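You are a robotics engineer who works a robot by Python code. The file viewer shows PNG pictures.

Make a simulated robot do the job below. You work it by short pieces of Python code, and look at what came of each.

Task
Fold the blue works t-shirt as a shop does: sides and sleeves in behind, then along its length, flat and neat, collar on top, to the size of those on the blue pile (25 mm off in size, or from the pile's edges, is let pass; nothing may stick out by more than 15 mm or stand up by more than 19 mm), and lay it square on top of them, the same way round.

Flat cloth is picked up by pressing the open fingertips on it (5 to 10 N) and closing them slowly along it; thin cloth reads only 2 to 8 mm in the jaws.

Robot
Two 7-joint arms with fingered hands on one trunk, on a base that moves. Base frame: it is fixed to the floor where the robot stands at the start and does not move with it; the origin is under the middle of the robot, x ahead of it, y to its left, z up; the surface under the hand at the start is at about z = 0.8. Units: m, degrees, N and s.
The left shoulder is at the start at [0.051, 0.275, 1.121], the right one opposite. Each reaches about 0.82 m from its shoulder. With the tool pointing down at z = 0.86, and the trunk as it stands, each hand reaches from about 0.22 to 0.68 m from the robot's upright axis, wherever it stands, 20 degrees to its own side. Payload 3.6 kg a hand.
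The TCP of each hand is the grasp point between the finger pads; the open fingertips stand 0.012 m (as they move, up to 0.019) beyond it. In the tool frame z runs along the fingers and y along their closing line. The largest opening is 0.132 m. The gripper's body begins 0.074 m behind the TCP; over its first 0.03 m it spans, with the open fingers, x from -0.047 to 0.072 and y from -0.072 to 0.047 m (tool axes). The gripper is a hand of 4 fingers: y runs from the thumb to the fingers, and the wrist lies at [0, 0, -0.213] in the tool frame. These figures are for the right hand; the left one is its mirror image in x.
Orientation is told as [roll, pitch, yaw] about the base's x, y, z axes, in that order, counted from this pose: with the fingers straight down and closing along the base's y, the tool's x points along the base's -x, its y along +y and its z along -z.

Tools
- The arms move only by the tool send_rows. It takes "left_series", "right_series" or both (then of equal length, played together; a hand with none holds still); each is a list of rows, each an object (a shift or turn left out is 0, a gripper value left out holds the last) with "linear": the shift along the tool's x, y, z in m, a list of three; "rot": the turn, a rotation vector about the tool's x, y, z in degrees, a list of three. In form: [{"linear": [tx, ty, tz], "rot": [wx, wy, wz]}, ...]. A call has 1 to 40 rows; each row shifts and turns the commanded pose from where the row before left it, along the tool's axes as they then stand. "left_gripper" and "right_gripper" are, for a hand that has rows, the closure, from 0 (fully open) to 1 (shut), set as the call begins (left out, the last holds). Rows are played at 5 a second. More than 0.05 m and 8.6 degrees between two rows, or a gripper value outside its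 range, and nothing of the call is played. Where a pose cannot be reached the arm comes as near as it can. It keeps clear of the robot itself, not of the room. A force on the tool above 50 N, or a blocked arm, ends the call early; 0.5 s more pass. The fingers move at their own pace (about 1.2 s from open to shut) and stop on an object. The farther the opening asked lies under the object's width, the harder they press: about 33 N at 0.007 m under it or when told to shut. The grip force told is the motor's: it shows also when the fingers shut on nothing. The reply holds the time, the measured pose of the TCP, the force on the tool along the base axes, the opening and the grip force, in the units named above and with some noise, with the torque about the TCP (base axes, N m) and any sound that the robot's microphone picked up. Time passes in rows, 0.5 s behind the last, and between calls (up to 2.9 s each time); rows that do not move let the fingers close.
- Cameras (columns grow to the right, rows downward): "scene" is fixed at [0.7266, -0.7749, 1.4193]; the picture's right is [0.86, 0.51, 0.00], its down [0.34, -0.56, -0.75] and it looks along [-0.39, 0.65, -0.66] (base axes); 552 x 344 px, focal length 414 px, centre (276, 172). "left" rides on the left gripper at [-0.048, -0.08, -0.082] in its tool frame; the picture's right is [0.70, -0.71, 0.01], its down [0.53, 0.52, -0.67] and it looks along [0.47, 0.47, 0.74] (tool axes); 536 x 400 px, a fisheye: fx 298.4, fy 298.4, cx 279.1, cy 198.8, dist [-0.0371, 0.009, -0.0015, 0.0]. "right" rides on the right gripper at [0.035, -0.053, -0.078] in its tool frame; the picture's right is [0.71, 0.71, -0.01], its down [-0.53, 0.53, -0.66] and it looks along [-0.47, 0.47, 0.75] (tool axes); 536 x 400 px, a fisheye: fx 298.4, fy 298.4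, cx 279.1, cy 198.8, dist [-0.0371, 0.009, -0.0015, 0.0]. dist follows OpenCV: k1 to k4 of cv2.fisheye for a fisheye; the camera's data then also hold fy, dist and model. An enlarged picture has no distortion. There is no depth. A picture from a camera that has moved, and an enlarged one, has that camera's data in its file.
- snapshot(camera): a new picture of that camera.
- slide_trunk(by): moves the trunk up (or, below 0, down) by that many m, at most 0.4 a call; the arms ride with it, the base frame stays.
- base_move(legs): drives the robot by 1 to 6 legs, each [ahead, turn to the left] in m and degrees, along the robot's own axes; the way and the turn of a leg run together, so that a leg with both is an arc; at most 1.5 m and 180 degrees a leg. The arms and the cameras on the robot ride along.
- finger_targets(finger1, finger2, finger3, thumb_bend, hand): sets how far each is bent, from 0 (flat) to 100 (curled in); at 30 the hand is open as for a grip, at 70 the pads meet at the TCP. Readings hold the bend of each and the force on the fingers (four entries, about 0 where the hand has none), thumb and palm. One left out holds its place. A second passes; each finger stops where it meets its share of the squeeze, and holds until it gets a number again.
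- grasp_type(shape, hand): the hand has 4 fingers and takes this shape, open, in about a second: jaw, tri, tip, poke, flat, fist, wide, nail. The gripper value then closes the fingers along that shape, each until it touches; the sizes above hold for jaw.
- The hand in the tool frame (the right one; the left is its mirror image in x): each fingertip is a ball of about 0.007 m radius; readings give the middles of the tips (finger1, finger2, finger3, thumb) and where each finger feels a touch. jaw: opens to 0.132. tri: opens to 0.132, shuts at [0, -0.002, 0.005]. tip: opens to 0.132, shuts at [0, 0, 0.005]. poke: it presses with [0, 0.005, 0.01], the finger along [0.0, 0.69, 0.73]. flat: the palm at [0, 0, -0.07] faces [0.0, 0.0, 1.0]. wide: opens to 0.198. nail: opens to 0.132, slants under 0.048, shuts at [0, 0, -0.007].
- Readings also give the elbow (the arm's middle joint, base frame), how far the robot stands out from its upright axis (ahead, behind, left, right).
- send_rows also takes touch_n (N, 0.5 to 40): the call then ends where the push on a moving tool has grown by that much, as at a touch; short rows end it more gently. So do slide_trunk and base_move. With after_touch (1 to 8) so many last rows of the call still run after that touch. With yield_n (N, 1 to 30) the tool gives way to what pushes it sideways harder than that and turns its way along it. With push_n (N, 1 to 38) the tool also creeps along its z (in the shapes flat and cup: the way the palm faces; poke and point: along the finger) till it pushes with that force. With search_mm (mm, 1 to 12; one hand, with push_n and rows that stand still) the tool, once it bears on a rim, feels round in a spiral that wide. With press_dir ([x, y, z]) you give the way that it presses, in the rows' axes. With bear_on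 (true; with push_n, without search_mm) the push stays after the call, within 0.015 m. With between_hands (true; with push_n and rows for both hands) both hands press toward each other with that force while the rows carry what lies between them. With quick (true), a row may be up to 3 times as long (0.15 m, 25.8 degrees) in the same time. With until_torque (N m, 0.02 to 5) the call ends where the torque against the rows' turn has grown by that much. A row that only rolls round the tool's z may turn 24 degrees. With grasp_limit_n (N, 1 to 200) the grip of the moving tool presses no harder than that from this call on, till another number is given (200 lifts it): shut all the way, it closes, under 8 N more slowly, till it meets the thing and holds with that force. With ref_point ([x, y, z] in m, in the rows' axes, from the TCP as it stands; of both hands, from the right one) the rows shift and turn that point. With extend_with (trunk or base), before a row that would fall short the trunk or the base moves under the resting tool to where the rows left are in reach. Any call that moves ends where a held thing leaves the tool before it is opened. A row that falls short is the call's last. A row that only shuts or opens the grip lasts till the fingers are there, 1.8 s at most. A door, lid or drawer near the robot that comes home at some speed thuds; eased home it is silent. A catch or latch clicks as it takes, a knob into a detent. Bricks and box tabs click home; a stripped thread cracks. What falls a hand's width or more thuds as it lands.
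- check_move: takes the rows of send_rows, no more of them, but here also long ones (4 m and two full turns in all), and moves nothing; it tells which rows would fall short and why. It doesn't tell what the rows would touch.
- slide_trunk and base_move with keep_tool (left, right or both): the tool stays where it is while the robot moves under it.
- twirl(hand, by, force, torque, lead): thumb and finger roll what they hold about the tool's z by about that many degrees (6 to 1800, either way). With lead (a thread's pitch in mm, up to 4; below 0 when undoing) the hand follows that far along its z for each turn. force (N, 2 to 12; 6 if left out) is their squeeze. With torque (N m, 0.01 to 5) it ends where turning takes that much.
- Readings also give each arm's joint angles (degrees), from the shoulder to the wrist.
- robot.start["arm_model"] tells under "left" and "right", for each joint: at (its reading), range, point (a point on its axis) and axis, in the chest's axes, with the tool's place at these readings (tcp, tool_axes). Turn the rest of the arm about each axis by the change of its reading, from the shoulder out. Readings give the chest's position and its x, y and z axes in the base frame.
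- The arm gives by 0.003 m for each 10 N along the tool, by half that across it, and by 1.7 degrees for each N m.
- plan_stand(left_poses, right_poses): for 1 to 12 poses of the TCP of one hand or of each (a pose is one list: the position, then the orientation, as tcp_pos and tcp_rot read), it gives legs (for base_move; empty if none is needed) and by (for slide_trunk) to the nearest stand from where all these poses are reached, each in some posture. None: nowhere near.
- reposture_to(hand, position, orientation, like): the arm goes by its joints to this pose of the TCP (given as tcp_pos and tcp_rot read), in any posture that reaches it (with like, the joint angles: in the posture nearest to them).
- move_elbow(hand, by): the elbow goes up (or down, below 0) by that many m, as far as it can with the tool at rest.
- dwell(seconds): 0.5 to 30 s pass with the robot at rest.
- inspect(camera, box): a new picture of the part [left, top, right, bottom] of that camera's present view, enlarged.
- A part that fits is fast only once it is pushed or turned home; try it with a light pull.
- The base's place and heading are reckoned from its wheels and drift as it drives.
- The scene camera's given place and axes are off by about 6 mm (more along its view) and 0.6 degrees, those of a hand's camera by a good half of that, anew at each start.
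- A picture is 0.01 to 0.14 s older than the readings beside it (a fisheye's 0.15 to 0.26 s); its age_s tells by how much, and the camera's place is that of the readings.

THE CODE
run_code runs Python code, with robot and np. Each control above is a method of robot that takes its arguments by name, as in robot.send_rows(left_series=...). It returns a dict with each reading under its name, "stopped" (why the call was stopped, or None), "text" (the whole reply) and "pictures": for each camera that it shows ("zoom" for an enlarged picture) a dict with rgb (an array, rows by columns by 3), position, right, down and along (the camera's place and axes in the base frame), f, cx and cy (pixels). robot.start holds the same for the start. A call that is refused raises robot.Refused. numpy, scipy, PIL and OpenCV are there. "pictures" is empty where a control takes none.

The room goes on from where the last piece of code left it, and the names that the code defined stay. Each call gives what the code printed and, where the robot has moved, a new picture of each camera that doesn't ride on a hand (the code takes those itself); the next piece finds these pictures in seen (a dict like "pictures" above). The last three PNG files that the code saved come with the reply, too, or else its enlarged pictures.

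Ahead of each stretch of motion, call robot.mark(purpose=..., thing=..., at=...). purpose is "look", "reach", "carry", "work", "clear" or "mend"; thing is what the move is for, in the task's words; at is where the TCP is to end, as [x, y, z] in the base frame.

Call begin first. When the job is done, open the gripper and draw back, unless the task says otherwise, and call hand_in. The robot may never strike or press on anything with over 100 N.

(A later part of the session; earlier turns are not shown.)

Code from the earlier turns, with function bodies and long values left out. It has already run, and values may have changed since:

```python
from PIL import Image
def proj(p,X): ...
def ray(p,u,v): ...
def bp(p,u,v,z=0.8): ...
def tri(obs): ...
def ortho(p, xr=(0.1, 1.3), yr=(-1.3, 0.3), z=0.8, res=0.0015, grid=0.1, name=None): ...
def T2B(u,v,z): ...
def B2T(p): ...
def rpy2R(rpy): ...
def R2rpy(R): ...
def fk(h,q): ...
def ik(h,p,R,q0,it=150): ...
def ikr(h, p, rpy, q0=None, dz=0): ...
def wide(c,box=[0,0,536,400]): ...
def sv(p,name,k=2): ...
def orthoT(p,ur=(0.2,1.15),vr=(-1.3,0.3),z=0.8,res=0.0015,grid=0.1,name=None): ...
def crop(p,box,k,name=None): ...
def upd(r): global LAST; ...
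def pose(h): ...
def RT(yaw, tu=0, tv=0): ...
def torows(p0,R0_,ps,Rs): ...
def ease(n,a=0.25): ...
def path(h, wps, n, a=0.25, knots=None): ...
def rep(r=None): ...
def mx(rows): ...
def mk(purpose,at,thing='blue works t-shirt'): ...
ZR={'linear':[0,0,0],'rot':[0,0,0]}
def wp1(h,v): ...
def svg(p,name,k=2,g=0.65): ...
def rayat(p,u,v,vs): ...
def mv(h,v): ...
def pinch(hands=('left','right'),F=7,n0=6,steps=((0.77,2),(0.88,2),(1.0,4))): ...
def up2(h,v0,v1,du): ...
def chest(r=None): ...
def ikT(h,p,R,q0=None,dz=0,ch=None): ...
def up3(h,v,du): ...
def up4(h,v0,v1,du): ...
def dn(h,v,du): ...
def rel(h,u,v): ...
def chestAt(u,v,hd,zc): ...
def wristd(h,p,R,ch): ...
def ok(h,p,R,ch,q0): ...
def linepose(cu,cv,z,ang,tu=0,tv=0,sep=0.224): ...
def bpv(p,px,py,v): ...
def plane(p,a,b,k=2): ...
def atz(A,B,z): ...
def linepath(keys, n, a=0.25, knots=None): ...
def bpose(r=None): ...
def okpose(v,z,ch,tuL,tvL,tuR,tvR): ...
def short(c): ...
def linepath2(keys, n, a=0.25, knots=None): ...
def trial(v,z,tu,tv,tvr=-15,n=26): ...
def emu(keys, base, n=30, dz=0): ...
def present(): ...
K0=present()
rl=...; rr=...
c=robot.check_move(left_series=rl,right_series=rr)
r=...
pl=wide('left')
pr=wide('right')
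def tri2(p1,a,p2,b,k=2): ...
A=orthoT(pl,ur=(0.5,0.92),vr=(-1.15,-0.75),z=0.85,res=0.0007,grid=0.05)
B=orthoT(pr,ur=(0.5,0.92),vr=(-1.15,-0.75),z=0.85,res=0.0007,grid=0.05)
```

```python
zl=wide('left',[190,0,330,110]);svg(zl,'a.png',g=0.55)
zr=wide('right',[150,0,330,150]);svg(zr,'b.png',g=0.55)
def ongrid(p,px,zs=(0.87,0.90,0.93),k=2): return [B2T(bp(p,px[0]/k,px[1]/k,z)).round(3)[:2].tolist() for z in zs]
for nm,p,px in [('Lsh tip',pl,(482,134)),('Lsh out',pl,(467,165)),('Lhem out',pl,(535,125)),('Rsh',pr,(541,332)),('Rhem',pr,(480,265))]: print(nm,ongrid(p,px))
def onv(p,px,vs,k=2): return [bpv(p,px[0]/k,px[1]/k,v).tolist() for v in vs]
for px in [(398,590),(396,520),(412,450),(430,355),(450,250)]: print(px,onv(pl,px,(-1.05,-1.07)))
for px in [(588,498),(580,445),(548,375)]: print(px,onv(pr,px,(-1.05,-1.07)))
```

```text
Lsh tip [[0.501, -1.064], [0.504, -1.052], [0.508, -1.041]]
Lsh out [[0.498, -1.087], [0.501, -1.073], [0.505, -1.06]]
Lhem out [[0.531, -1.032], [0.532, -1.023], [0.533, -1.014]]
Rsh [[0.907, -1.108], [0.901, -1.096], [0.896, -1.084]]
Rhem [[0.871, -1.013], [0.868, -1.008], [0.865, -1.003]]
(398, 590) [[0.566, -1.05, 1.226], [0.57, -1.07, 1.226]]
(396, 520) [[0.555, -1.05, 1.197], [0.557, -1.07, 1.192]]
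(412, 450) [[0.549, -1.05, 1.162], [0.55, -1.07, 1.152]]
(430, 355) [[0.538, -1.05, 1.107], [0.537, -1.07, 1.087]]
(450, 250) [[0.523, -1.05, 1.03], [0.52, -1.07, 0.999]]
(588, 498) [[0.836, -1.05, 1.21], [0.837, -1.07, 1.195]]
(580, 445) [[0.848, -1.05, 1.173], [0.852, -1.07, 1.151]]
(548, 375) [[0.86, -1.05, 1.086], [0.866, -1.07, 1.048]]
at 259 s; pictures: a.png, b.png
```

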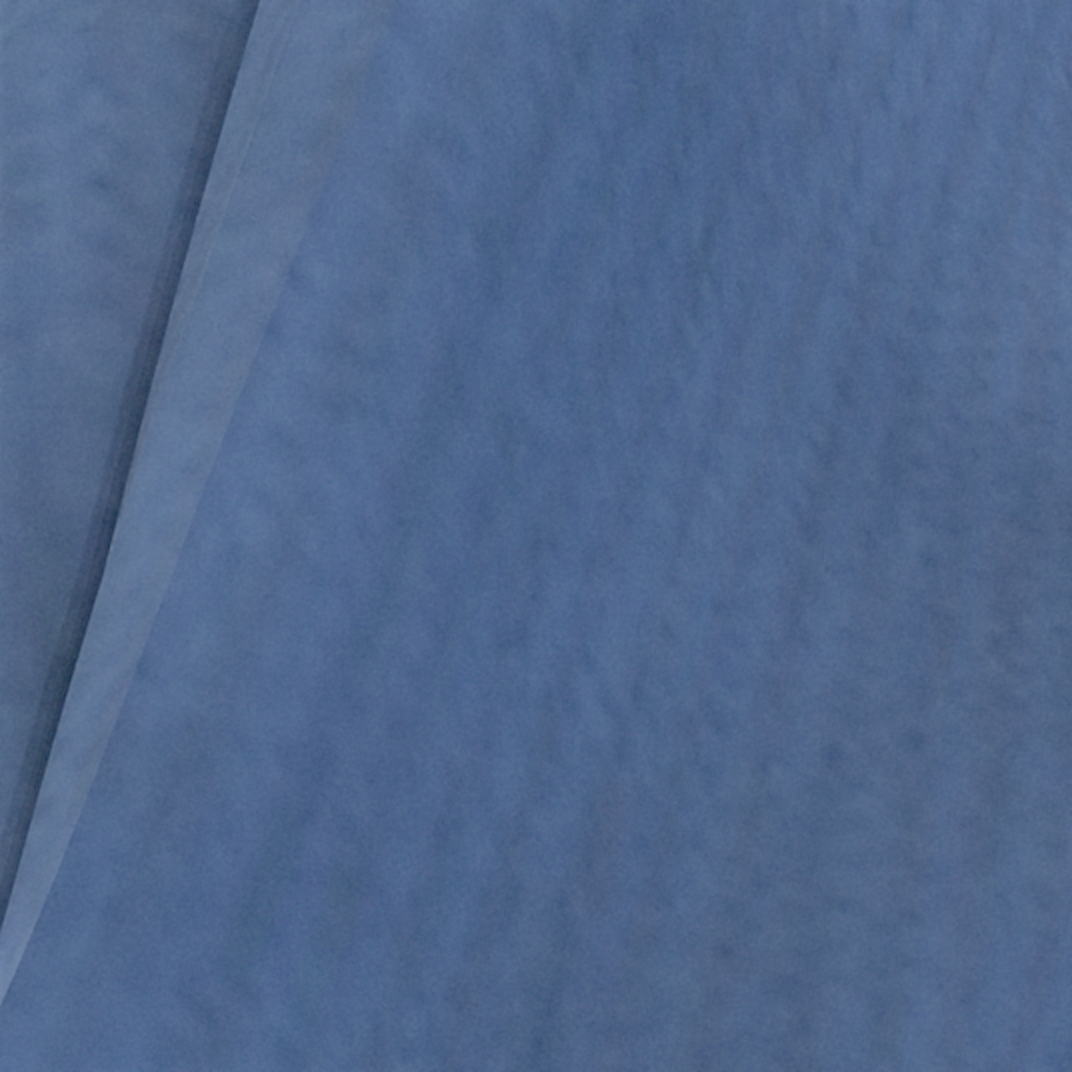

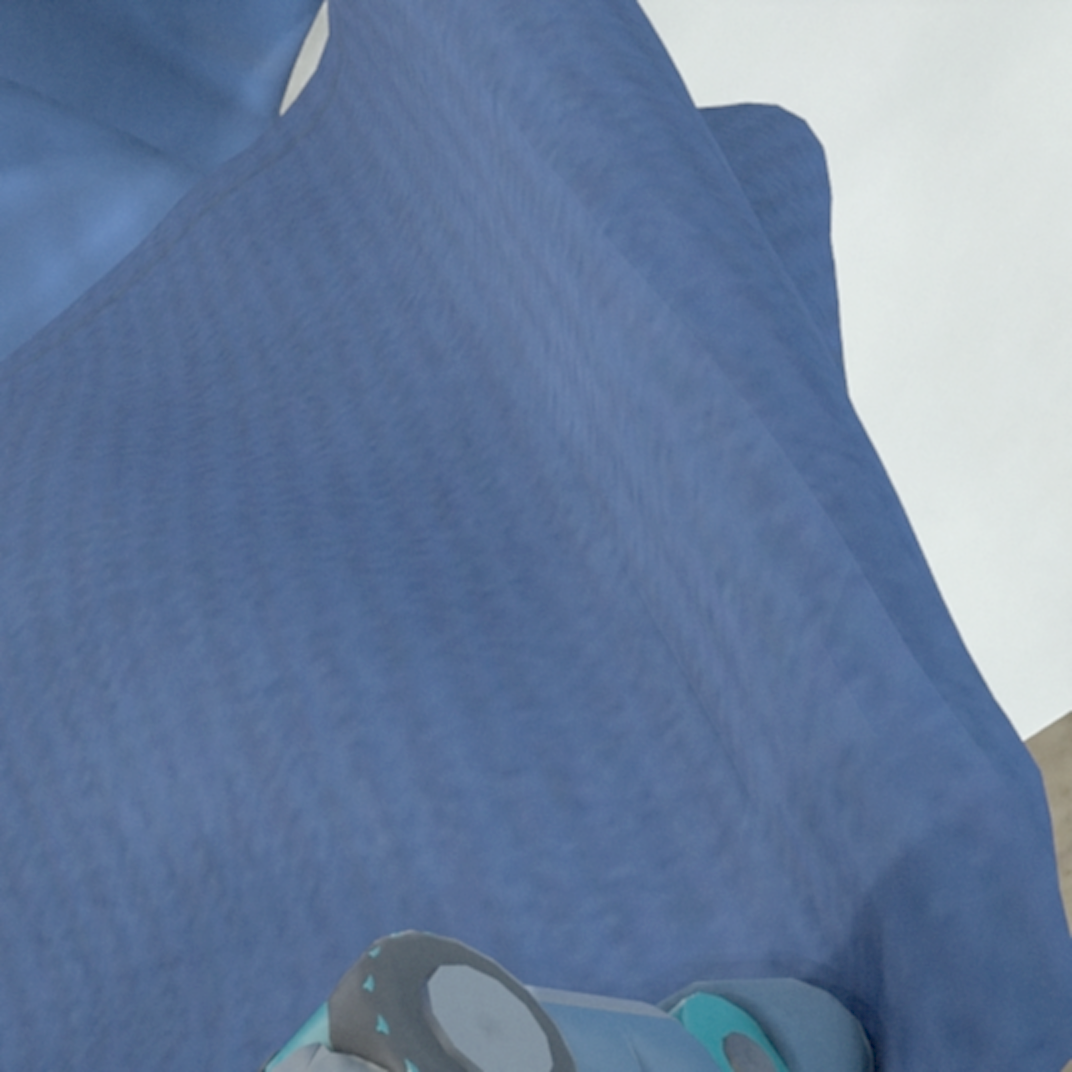

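```python
s0=robot.start['pictures']['scene']
orthoT(s0,ur=(0.2,1.12),vr=(-0.75,0.3),z=0.803,res=0.001,grid=0.05,name='a.png')
bn=np.array(bpose(),float);print(bn)
def emuA(b,uc,v1,v2,tvl=(15,-8),tvr=(35,10)):
    keys=[(uc+0.06,b[1]+0.2,1.24,180,8,0,8,10),(uc,b[1]+v1,1.2,180,5,tvl[0],8,tvr[0]),(uc,b[1]+(v1+v2)/2,1.0,180,3,np.mean(tvl),5,np.mean(tvr)),(uc,b[1]+v2,0.83,180,0,tvl[1],0,tvr[1])]
    return emu(keys,b,40)
for ub in (0.06,0.11):
  for hd in (15,22,30):
    for v1,v2 in [(0.42,0.05),(0.36,0.0),(0.46,0.1)]:
        print(ub,hd,v1,v2,emuA((ub,-0.3,hd),0.5,v1,v2)[:150])
```

```text
[ 0.1577 -0.9687 21.7   ]
0.06 15 0.42 0.05 right hand would fall short: row 7, 8, 9, 10, 11, 12, 13, 14, 15, 16, 17 (row 7: the arm is stretched; short by 0.015 m and 1.0 degrees; another postu
0.06 15 0.36 0.0 right hand would fall short: row 7, 8, 9, 10, 11, 12, 13, 15 (row 7: the arm is stretched; short by 0.018 m and 1.0 degrees; another posture of the ar
0.06 15 0.46 0.1 right hand would fall short: row 7, 8, 9, 10, 11, 12, 13, 14, 15, 16, 17, 18, 19 (row 7: the arm is stretched; short by 0.011 m and 1.0 degrees; anoth
0.06 22 0.42 0.05 right hand would fall short: row 8, 9, 10, 11, 12, 13, 14, 15, 16 (row 8: the arm is stretched; short by 0.01 m and 1.0 degrees; another posture of th
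0.06 22 0.36 0.0 right hand would fall short: row 8, 9, 10, 11, 13 (row 8: the arm is stretched; short by 0.01 m and 1.0 degrees; another posture of the arm reaches th
0.06 22 0.46 0.1 right hand would fall short: row 8, 9, 10, 11, 12, 13, 14, 15, 16, 17 (row 8: the arm is stretched; short by 0.01 m and 1.0 degrees; another posture o
0.06 30 0.42 0.05 right hand would fall short: row 11, 12, 13, 14, 15 (row 11: the arm is stretched; short by 0.021 m and 2.0 degrees; another posture of the arm reache
0.06 30 0.36 0.0 left hand would fall short: row 39, 40 (row 39: the arm would meet the robot's body; short by 0.004 m and 0.0 degrees; the last pose is in reach with 
0.06 30 0.46 0.1 right hand would fall short: row 10, 11, 12, 13, 14, 15, 16 (row 10: the arm is stretched; short by 0.011 m and 1.0 degrees; another posture of the ar
0.11 15 0.42 0.05 right hand would fall short: row 11, 12, 13, 14, 15, 16, 17, 18 (row 11: the arm would meet the robot's body; short by 0.013 m and 1.0 degrees; anothe
0.11 15 0.36 0.0 right hand would fall short: row 12, 13, 14, 15, 16 (row 12: the arm is stretched; short by 0.027 m and 2.0 degrees; another posture of the arm reache
0.11 15 0.46 0.1 right hand would fall short: row 11, 12, 13, 14, 15, 16, 17, 18, 19 (row 11: the arm would meet the robot's body; short by 0.02 m and 2.0 degrees; ano
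0.11 22 0.42 0.05 right hand would fall short: row 13, 14, 15, 16, 17, 18 (row 13: the arm would meet the robot's body; short by 0.009 m and 1.0 degrees; another postur
0.11 22 0.36 0.0 right hand would fall short: row 16, 17 (row 16: the arm would meet the robot's body; short by 0.027 m and 3.0 degrees; another posture of the arm rea
0.11 22 0.46 0.1 right hand would fall short: row 13, 14, 15, 16, 17, 18, 19 (row 13: the arm would meet the robot's body; short by 0.03 m and 2.0 degrees; another pos
0.11 30 0.42 0.05 right hand would fall short: row 15, 16 (row 15: the arm would meet the robot's body; short by 0.026 m and 3.0 degrees; another posture of the arm rea
0.11 30 0.36 0.0 OK
0.11 30 0.46 0.1 right hand would fall short: row 13, 14, 15, 16, 17 (row 13: the arm is stretched; short by 0.008 m and 1.0 degrees; another posture of the arm reache
at 259 s; pictures: scene, a.png
```

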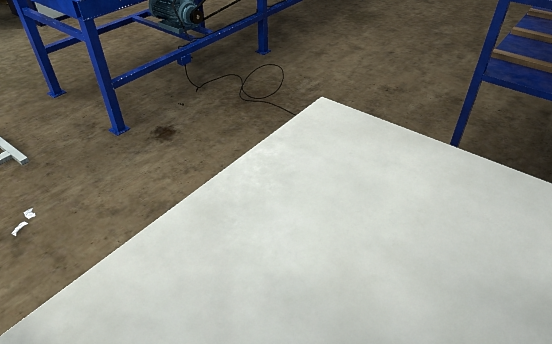

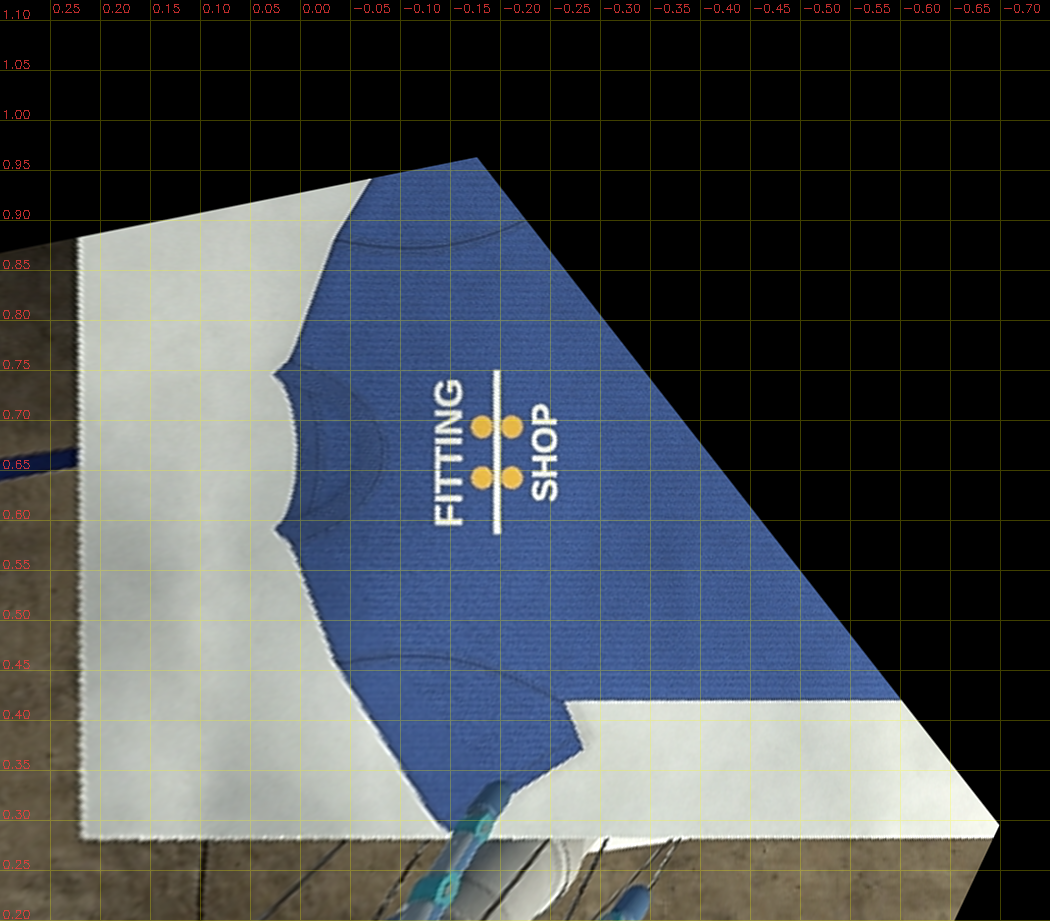

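```python
K0=present();print(np.round(K0,3))
keys=[K0,(0.693,-1.02,1.255,179.5,10,-24,11,-14),(0.65,-0.85,1.262,176,9,-3,11,8),(0.596,-0.675,1.25,171.7,7,13,12,31)]
rl,rr=linepath2(keys,26,knots=[0,0.25,0.62,1])
c=robot.check_move(left_series=rl,right_series=rr);print(short(c),mx(rl),mx(rr))
if short(c)=='OK':
    mk('mend',(0.486,-0.659,1.247))
    r=upd(robot.send_rows(left_series=rl,right_series=rr));rep(r)
    pl=wide('left');pr=wide('right');svg(pl,'a.png');svg(pr,'b.png')
```

```text
[  0.699  -1.039   1.212 180.204  10.588 -28.9    10.337 -18.479   0.221]
OK (np.float64(0.031), np.float64(3.5)) (np.float64(0.029), np.float64(3.6))
t 264.9 stopped None
left [ 0.4831 -0.6591  1.2511] rot [-13.7, 4.7, 165.0] F [ 0.3 -0.8 -0.3] open 0.0163 grip 33.1 q [113.  55. -77. 106. -73. 100. 136.]
right [ 0.7048 -0.6914  1.2545] rot [-28.9, 16.2, -179.6] F [ 0.   0.  -0.9] open 0.0152 grip 32.8 q [107.  19. -70.  46. -81.  70. -29.]
at 266 s; pictures: scene, a.png, b.png
```

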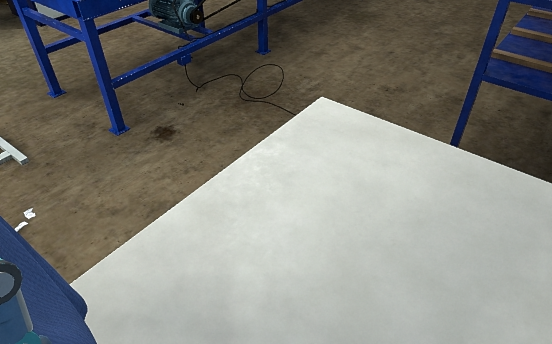

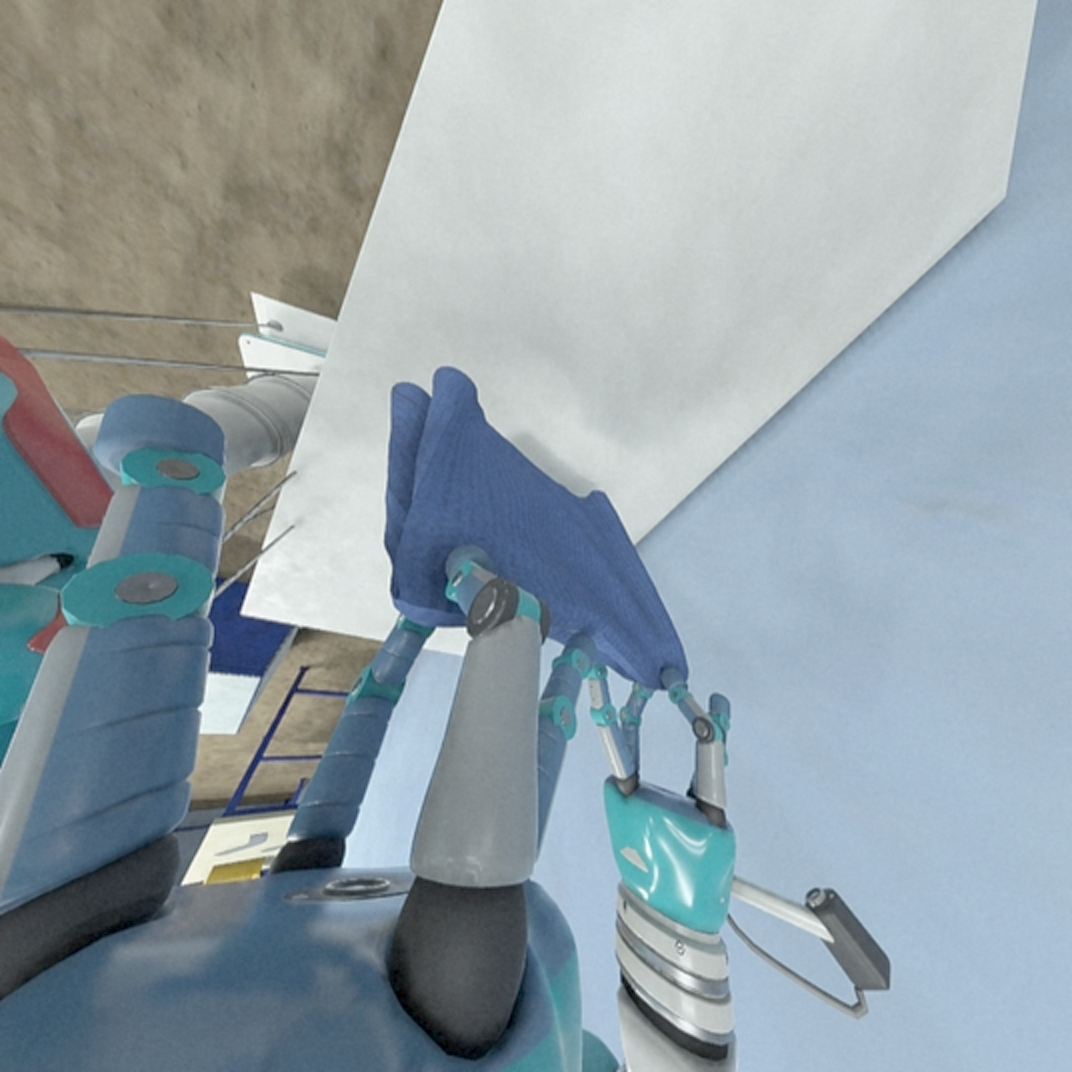

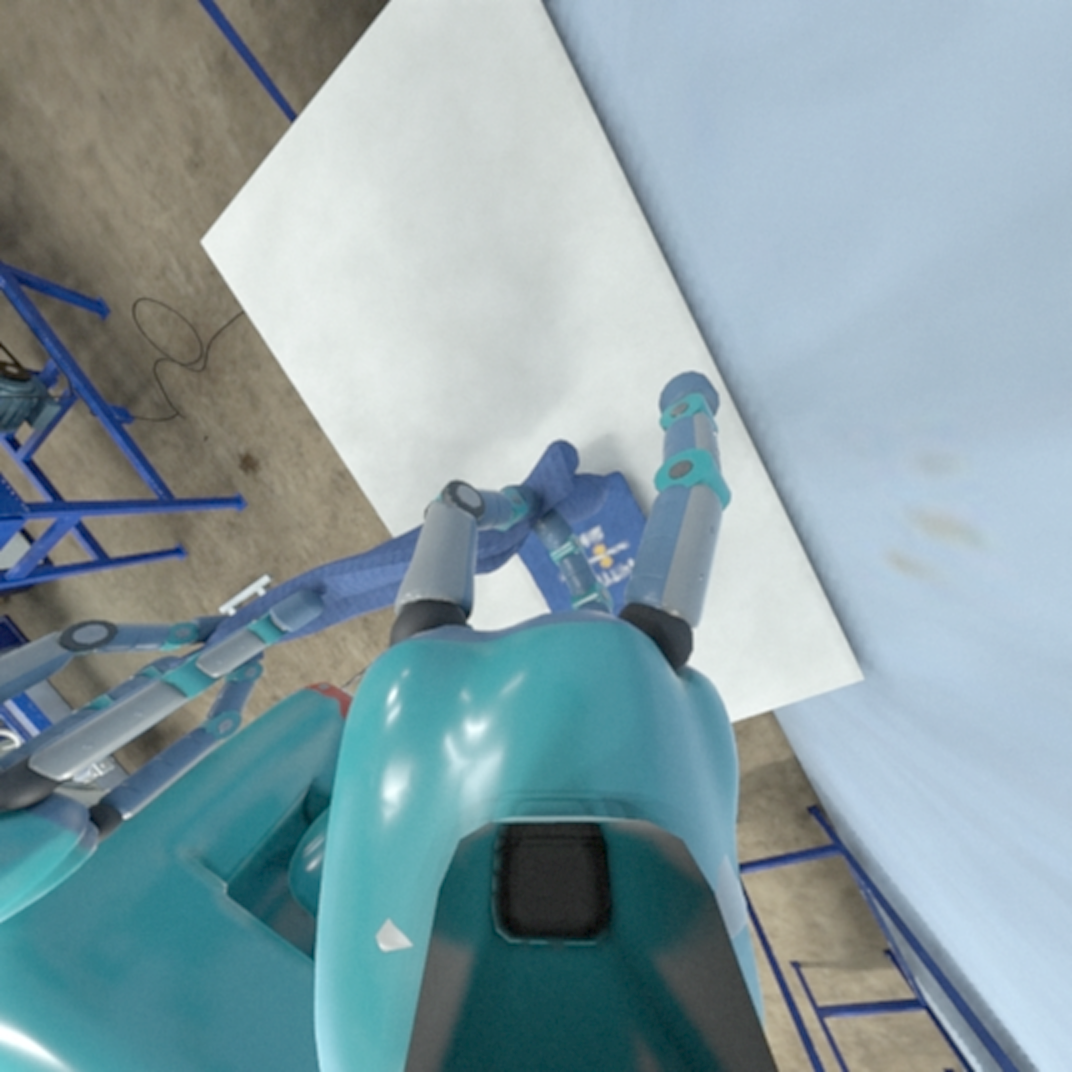

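```python
s=seen['scene'];print([B2T(bp(s,x,y,0)).round(2)[:2] for x,y in [(118,130),(55,95),(185,62),(295,112),(20,160)]])
def sim(b,legs):
    u,v,h=b;out=[]
    for d,t in legs:
        n=40
        for i in range(n):
            dt=np.radians(t/n);a=np.radians(h)+dt/2
            f=d/n+0.025*abs(dt);l=-0.045*dt
            u+=f*np.cos(a)-l*np.sin(a);v+=f*np.sin(a)+l*np.cos(a);h+=t/n
        out.append((round(u,3),round(v,3),round(h,1)))
    return out
print(sim(bpose(),[[-0.14,68],[0.83,0],[0,-60]]))
def drive(legs,**k):
    try: r=upd(robot.base_move(legs=legs,**k))
    except robot.Refused as e:
        print('refused',e);r=upd(robot.dwell(seconds=0.5))
    print(r['t'],r.get('stopped'),bpose(),r['left_opening'],r['right_opening']);return r
mk('mend',(0.05,-0.55,1.25))
r=drive([[-0.14,68]])
```

```text
[array([-1.15,  0.33]), array([-1.82,  0.31]), array([-1.49,  1.17]), array([-0.44,  1.13]), array([-1.33, -0.17])]
[(np.float64(0.141), np.float64(-1.083), np.float64(89.7)), (np.float64(0.145), np.float64(-0.253), np.float64(89.7)), (np.float64(0.119), np.float64(-0.209), np.float64(29.7))]
272.6 stopped in leg 1: the robot was blocked (base on something outside, right, 0.03 m up); the commanded pose is now the measured one (np.float64(0.1321), np.float64(-1.0502), np.float64(74.2)) 0.0163 0.0156
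at 273 s; pictures: scene
```

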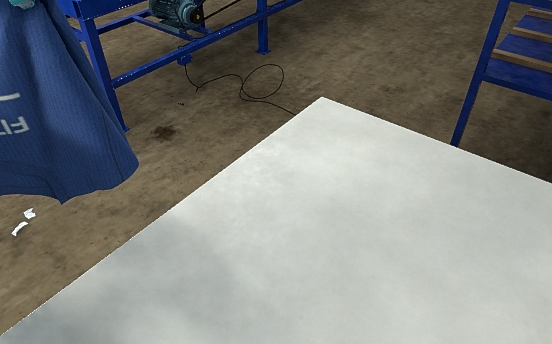

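```python
print(r['text'][:200]);rep(r)
svg(wide('scene',[0,0,200,220]),'a.png',g=0.55)
pl=wide('left');pr=wide('right');svg(pl,'b.png');svg(pr,'c.png')
print(sim(bpose(),[[0.08,0],[0,17],[0.73,2],[0,-63]]))
```

```text
t: 272.6
left_tcp_pos: [0.0027, -0.6103, 1.2506]
left_tcp_rot: [-13.7, 4.7, -142.3]
left_ft_force: [0.3, -0.3, -0.4]
left_torque: [0.06, 0.04, -0.05]
left_opening: 0.0163
left_grip_force: 32.9
left_sh
t 272.6 stopped stopped in leg 1: the robot was blocked (base on something outside, right, 0.03 m up); the commanded pose is now the measured one
left [ 0.0792 -0.6051  1.2506] rot [-13.7, 4.7, -142.3] F [ 0.3 -0.3 -0.4] open 0.0163 grip 32.9 q [112.  56. -76. 107. -73. 100. 136.]
right [ 0.2365 -0.4483  1.2534] rot [-28.9, 16.0, -126.4] F [-0.2 -0.1 -0.9] open 0.0156 grip 33.2 q [107.  19. -70.  46. -81.  70. -29.]
[(np.float64(0.154), np.float64(-0.973), np.float64(74.2)), (np.float64(0.168), np.float64(-0.968), np.float64(91.2)), (np.float64(0.142), np.float64(-0.237), np.float64(93.2)), (np.float64(0.113), np.float64(-0.192), np.float64(30.2))]
at 276 s; pictures: a.png, b.png, c.png
```

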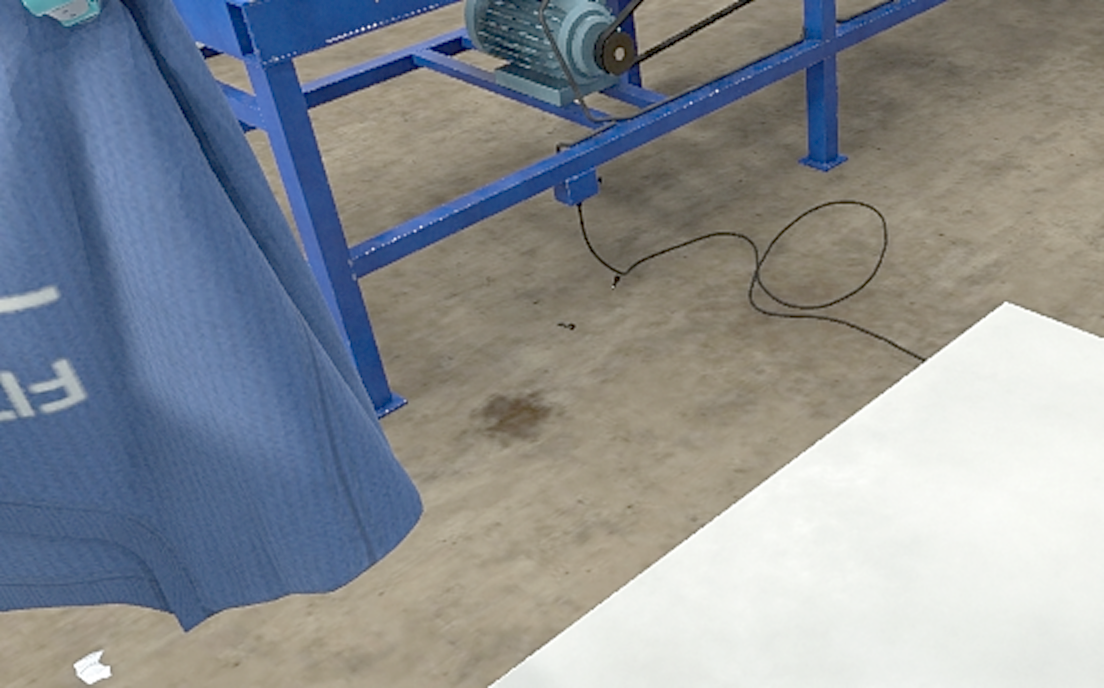

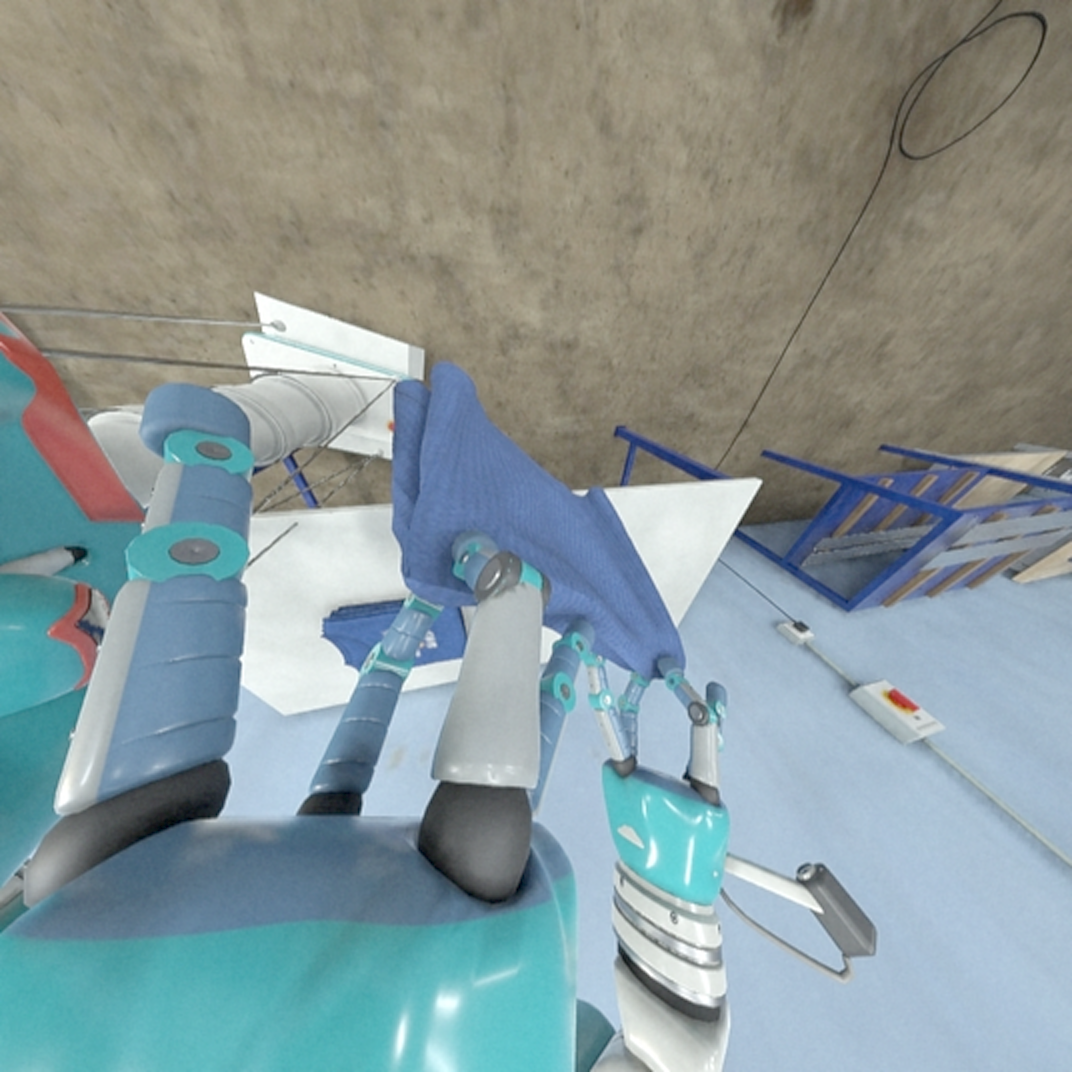

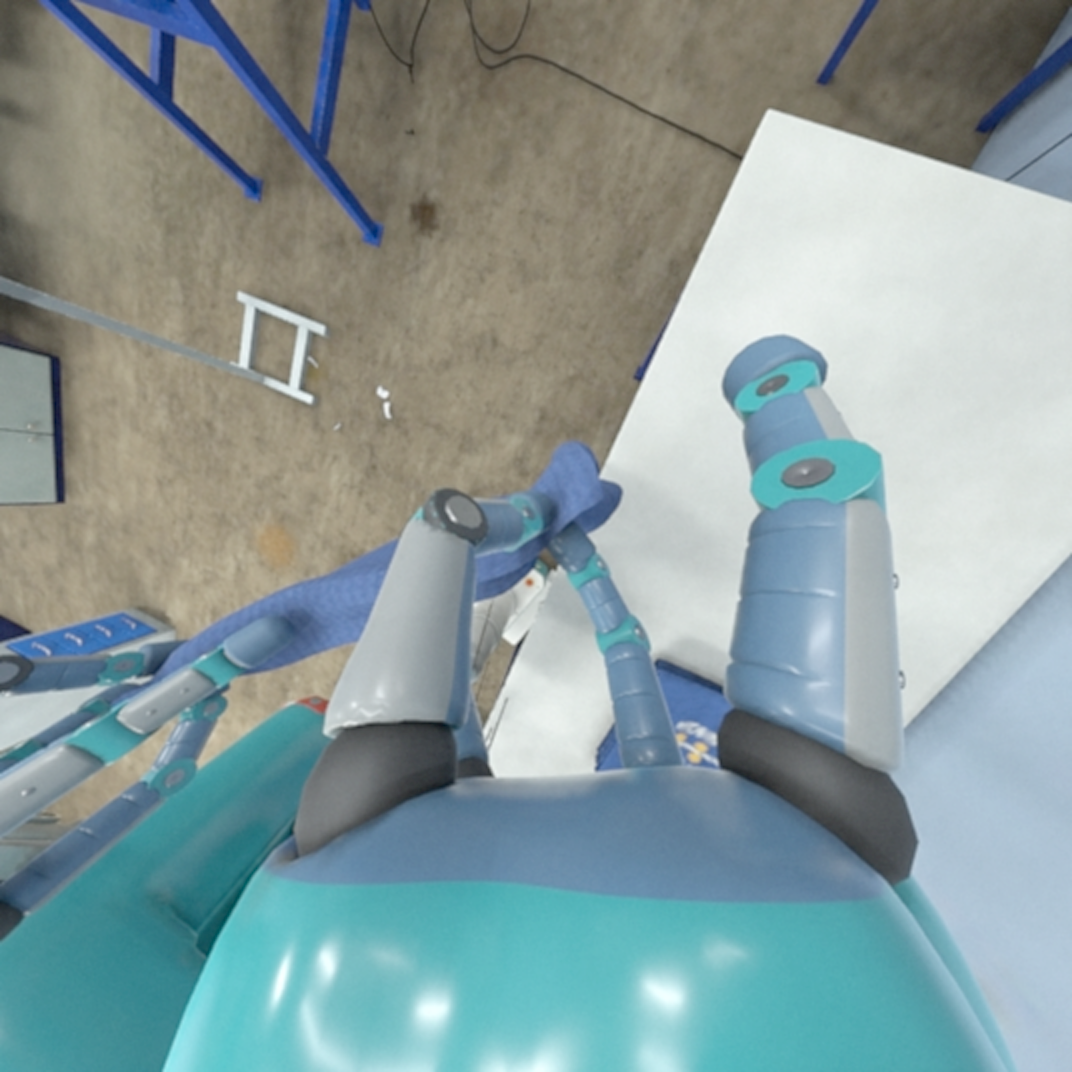

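```python
print('left foot',[B2T(bp(pl,x/2,y/2,0)).round(3)[:2] for x,y in [(614,434),(618,425),(626,428)]],B2T(bp(pr,638/2,378/2,0)).round(3))
print('right foot',[B2T(bp(pl,x/2,y/2,z)).round(3) for x,y,z in [(288,458,0.1),(255,470,0.1)]])
b=bpose();a=np.radians(b[2])
def inrobot(p):
    d=B2T(p)[:2]-np.array(b[:2]);return np.round([d@[np.cos(a),np.sin(a)],d@[-np.sin(a),np.cos(a)]],3)
for z in (0.05,0.15,0.25): print(z,[inrobot(bp(pl,x/2,y/2,z)) for x,y in [(255,292),(424,349),(408,345)]])
svg(wide('left',[0,0,200,200]),'a.png',g=0.8)
```

```text
left foot [array([0.349, 0.153]), array([0.303, 0.168]), array([0.32, 0.22])] [0.334 0.195 0.   ]
right foot [array([ 0.352, -1.383,  0.1  ]), array([ 0.393, -1.523,  0.1  ])]
0.05 [array([-0.269,  0.234]), array([0.238, 0.228]), array([0.181, 0.224])]
0.15 [array([-0.217,  0.235]), array([0.251, 0.23 ]), array([0.199, 0.226])]
0.25 [array([-0.165,  0.236]), array([0.264, 0.231]), array([0.216, 0.228])]
at 276 s; pictures: a.png
```

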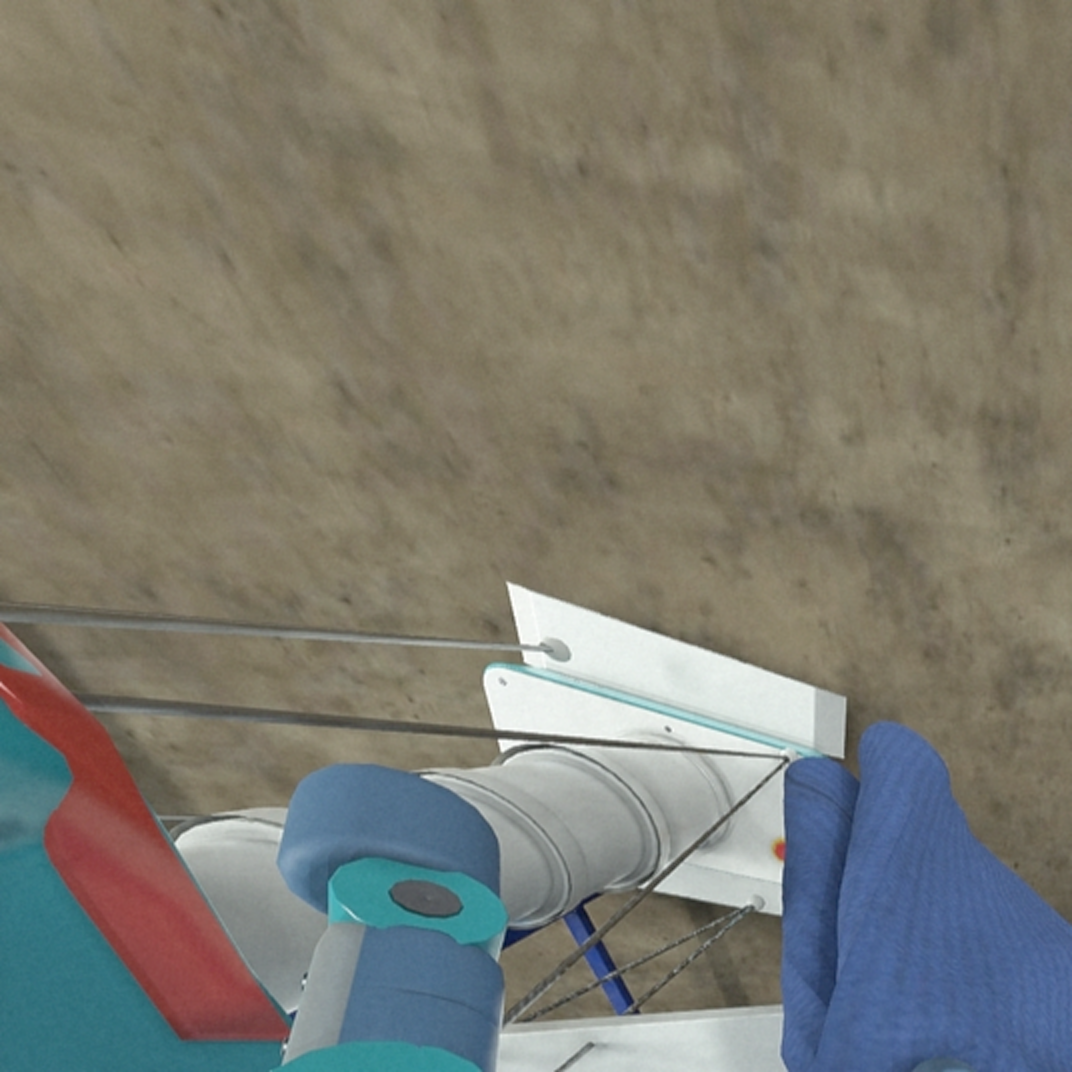

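```python
mk('mend',(0.0,-0.55,1.25))
r=drive([[0.08,0],[0,17]])
if not r.get('stopped'):
    from scipy.optimize import least_squares
    b=bpose()
    f=lambda x:(np.array(sim(b,[[x[0],x[1]],[0,30-b[2]-x[1]]])[-1][:2])-[0.115,-0.22])
    best=min(((np.linalg.norm(f((d,t))),d,t) for d in np.arange(0.6,0.8,0.005) for t in np.arange(-4,12,0.5)))
    print(best,sim(b,[[best[1],best[2]],[0,30-b[2]-best[2]]]))
    mk('mend',(-0.07,0.15,1.25))
    r=drive([[float(best[1]),float(best[2])]])
```

```text
278.5 None (np.float64(0.1652), np.float64(-0.9747), np.float64(91.1)) 0.0163 0.0152
(np.float64(0.0010000000000000009), np.float64(0.7100000000000001), np.float64(1.5)) [(np.float64(0.143), np.float64(-0.264), np.float64(92.6)), (np.float64(0.115), np.float64(-0.219), np.float64(30.0))]
282.7 None (np.float64(0.1379), np.float64(-0.2787), np.float64(93.1)) 0.0163 0.0152
at 283 s; pictures: scene
```

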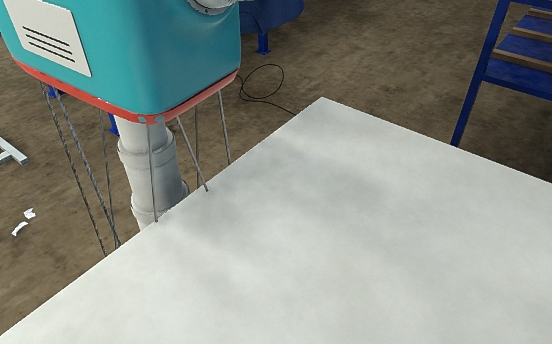

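```python
print(sim(bpose(),[[0.005,-63]]))
mk('mend',(0.39,0.13,1.25))
r=drive([[0.005,-63]]);rep(r);print(np.round(present(),3))
```

```text
[(np.float64(0.111), np.float64(-0.229), np.float64(30.1))]
287.2 None (np.float64(0.1159), np.float64(-0.2279), np.float64(31.6)) 0.0163 0.0152
t 287.2 stopped None
left [0.3816 0.1339 1.2496] rot [-13.6, 4.6, 175.1] F [-0.  -0.7 -0.5] open 0.0163 grip 32.7 q [112.  55. -76. 106. -73. 100. 136.]
right [0.6034 0.1426 1.2527] rot [-28.8, 16.0, -169.2] F [-0.1  0.5 -1.2] open 0.0152 grip 33.3 q [107.  19. -70.  47. -81.  70. -29.]
[4.93000e-01 1.38000e-01 1.25100e+00 1.82263e+02 3.95800e+00 1.33690e+01
 5.54000e+00 3.17860e+01 2.22000e-01]
at 288 s; pictures: scene
```

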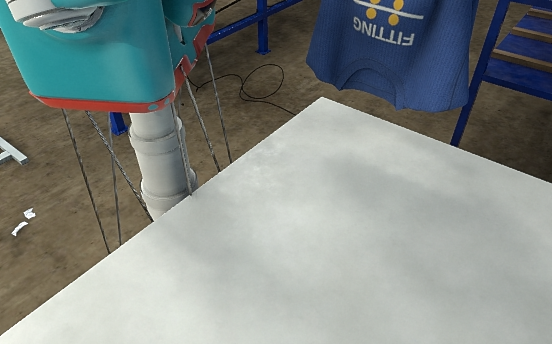

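```python
z=wide('scene',[280,0,500,140]);svg(z,'a.png',g=0.6)
s=robot.snapshot(camera='scene')['pictures']['scene']
for nm,px in [('shL',(308,62)),('tipL',(338,90)),('tipR',(397,109)),('shR',(467,103)),('dot',(371,13))]: print(nm,[bpv(s,*px,v).tolist() for v in (0.10,0.13)])
pl=wide('left');svg(pl,'b.png')
K0=present()
keys=[K0,(0.495,0.125,1.17,180,4,13,6,31),(0.497,-0.04,1.0,180,2,4,3,22),(0.497,-0.225,0.835,180,0,-2,0,12)]
rl,rr=linepath2(keys,34,knots=[0,0.14,0.56,1])
c=robot.check_move(left_series=rl,right_series=rr);print(short(c),mx(rl),mx(rr))
```

```text
shL [[0.308, 0.1, 0.963], [0.288, 0.13, 0.945]]
tipL [[0.398, 0.1, 0.918], [0.381, 0.13, 0.899]]
tipR [[0.549, 0.1, 0.924], [0.538, 0.13, 0.905]]
shR [[0.683, 0.1, 0.99], [0.677, 0.13, 0.974]]
dot [[0.453, 0.1, 1.113], [0.439, 0.13, 1.101]]
left hand would fall short: row 30, 31, 32, 33 (row 30: the arm would meet the robot's body; short by 0.006 m and 0.0 degrees; the last pose is in reach with the trunk moved by -0.15 m; with extend_with the robot looks for a place from which the rows are in re (np.float64(0.024), np.float64(1.1)) (np.float64(0.024), np.float64(1.4))
at 290 s; pictures: scene, a.png, b.png
```

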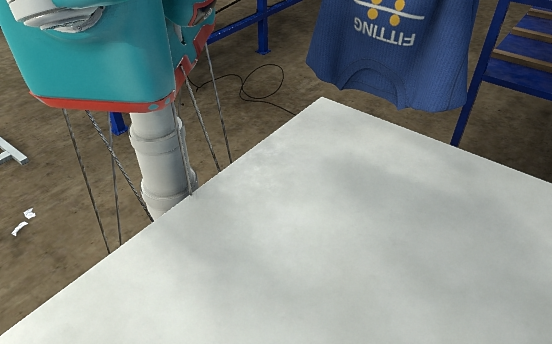

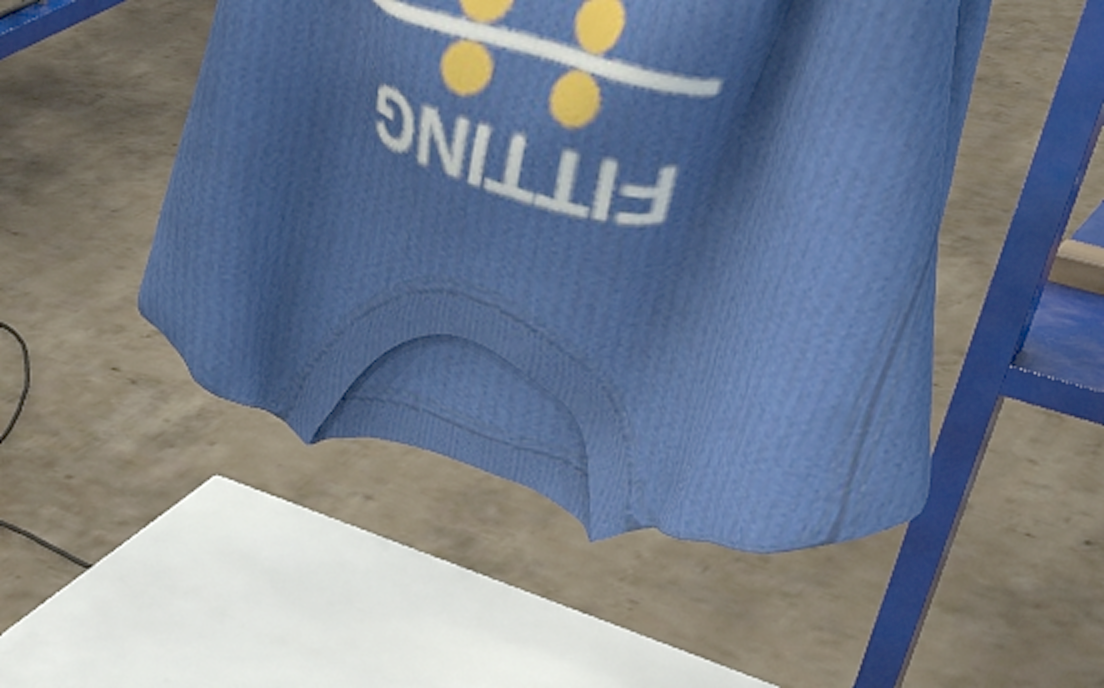

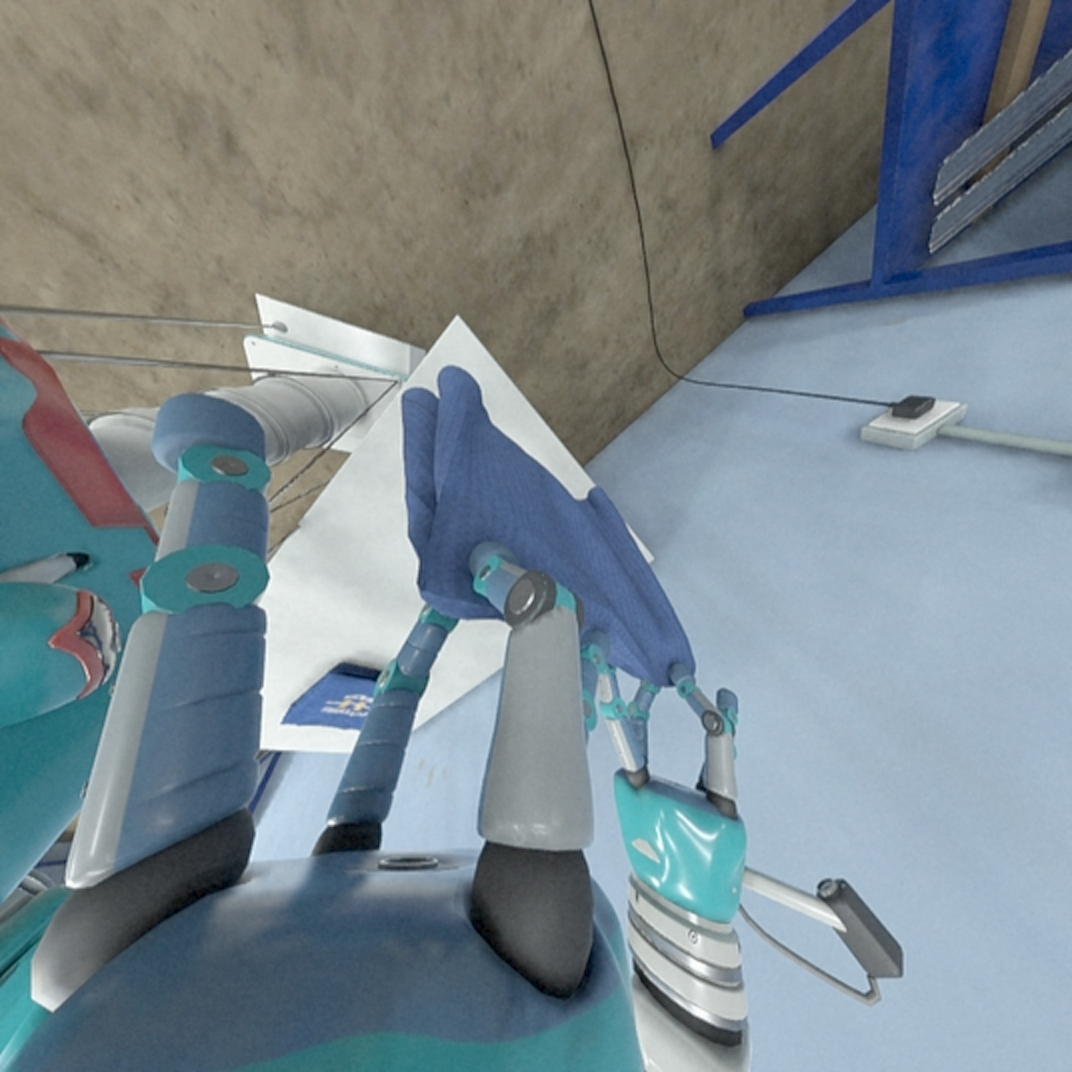

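```python
for dz in (0.09,):
  for ve,tvl in [(-0.215,-5),(-0.215,-12),(-0.2,-12),(-0.2,-20)]:
    keys=[K0,(0.497,-0.025,1.01+dz,180,2,(13+tvl)/2,3,24),(0.5,ve,0.84+dz,180,0,tvl,0,12)]
    rl,rr=linepath2(keys,30,knots=[0,0.48,1])
    print(dz,ve,tvl,short(robot.check_move(left_series=rl,right_series=rr))[:140])
```

```text
0.09 -0.215 -5 OK
0.09 -0.215 -12 OK
0.09 -0.2 -12 OK
0.09 -0.2 -20 OK
at 290 s; pictures: scene
```

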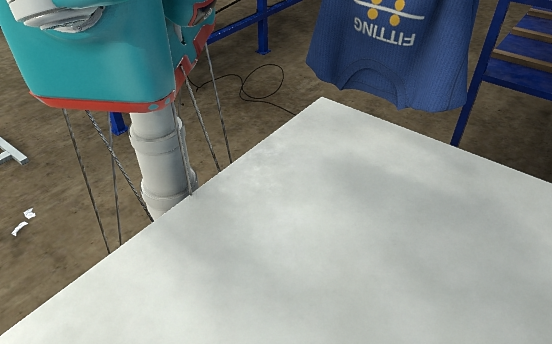

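```python
mk('mend',(0.389,-0.215,0.837))
r=upd(robot.slide_trunk(by=-0.09));K0=present();print(np.round(K0,3),B2T(chest()[0]))
keys=[K0,(0.497,-0.027,1.012,180,2,5,3,24),(0.5,-0.215,0.84,180,0,-3,0,12)]
rl,rr=linepath2(keys,30,knots=[0,0.47,1])
c=robot.check_move(left_series=rl,right_series=rr);print(short(c))
if short(c)=='OK':
    r=upd(robot.send_rows(left_series=rl,right_series=rr));rep(r)
    s=robot.snapshot(camera='scene')['pictures']['scene'];svg(s,'a.png')
    pl=wide('left');pr=wide('right');svg(pl,'b.png');svg(pr,'c.png')
```

```text
[4.9100e-01 1.3700e-01 1.1630e+00 1.8231e+02 4.0580e+00 1.3373e+01
 5.5960e+00 3.1911e+01 2.2200e-01] [ 0.12075926 -0.22665207  1.1585    ]
OK
t 298.7 stopped None
left [ 0.3909 -0.2111  0.8329] rot [2.6, 0.0, 172.9] F [-0.3 -0.1  0.7] open 0.016 grip 32.7 q [ 90.  -3. -90.  90. -97.  71. 171.]
right [ 0.6145 -0.2125  0.84  ] rot [-11.6, 3.6, -170.5] F [ 0.   0.5 -0.1] open 0.0148 grip 33.3 q [  71.   66.  -87.  112. -100.   56.  -13.]
at 299 s; pictures: scene, a.png, b.png, c.png
```

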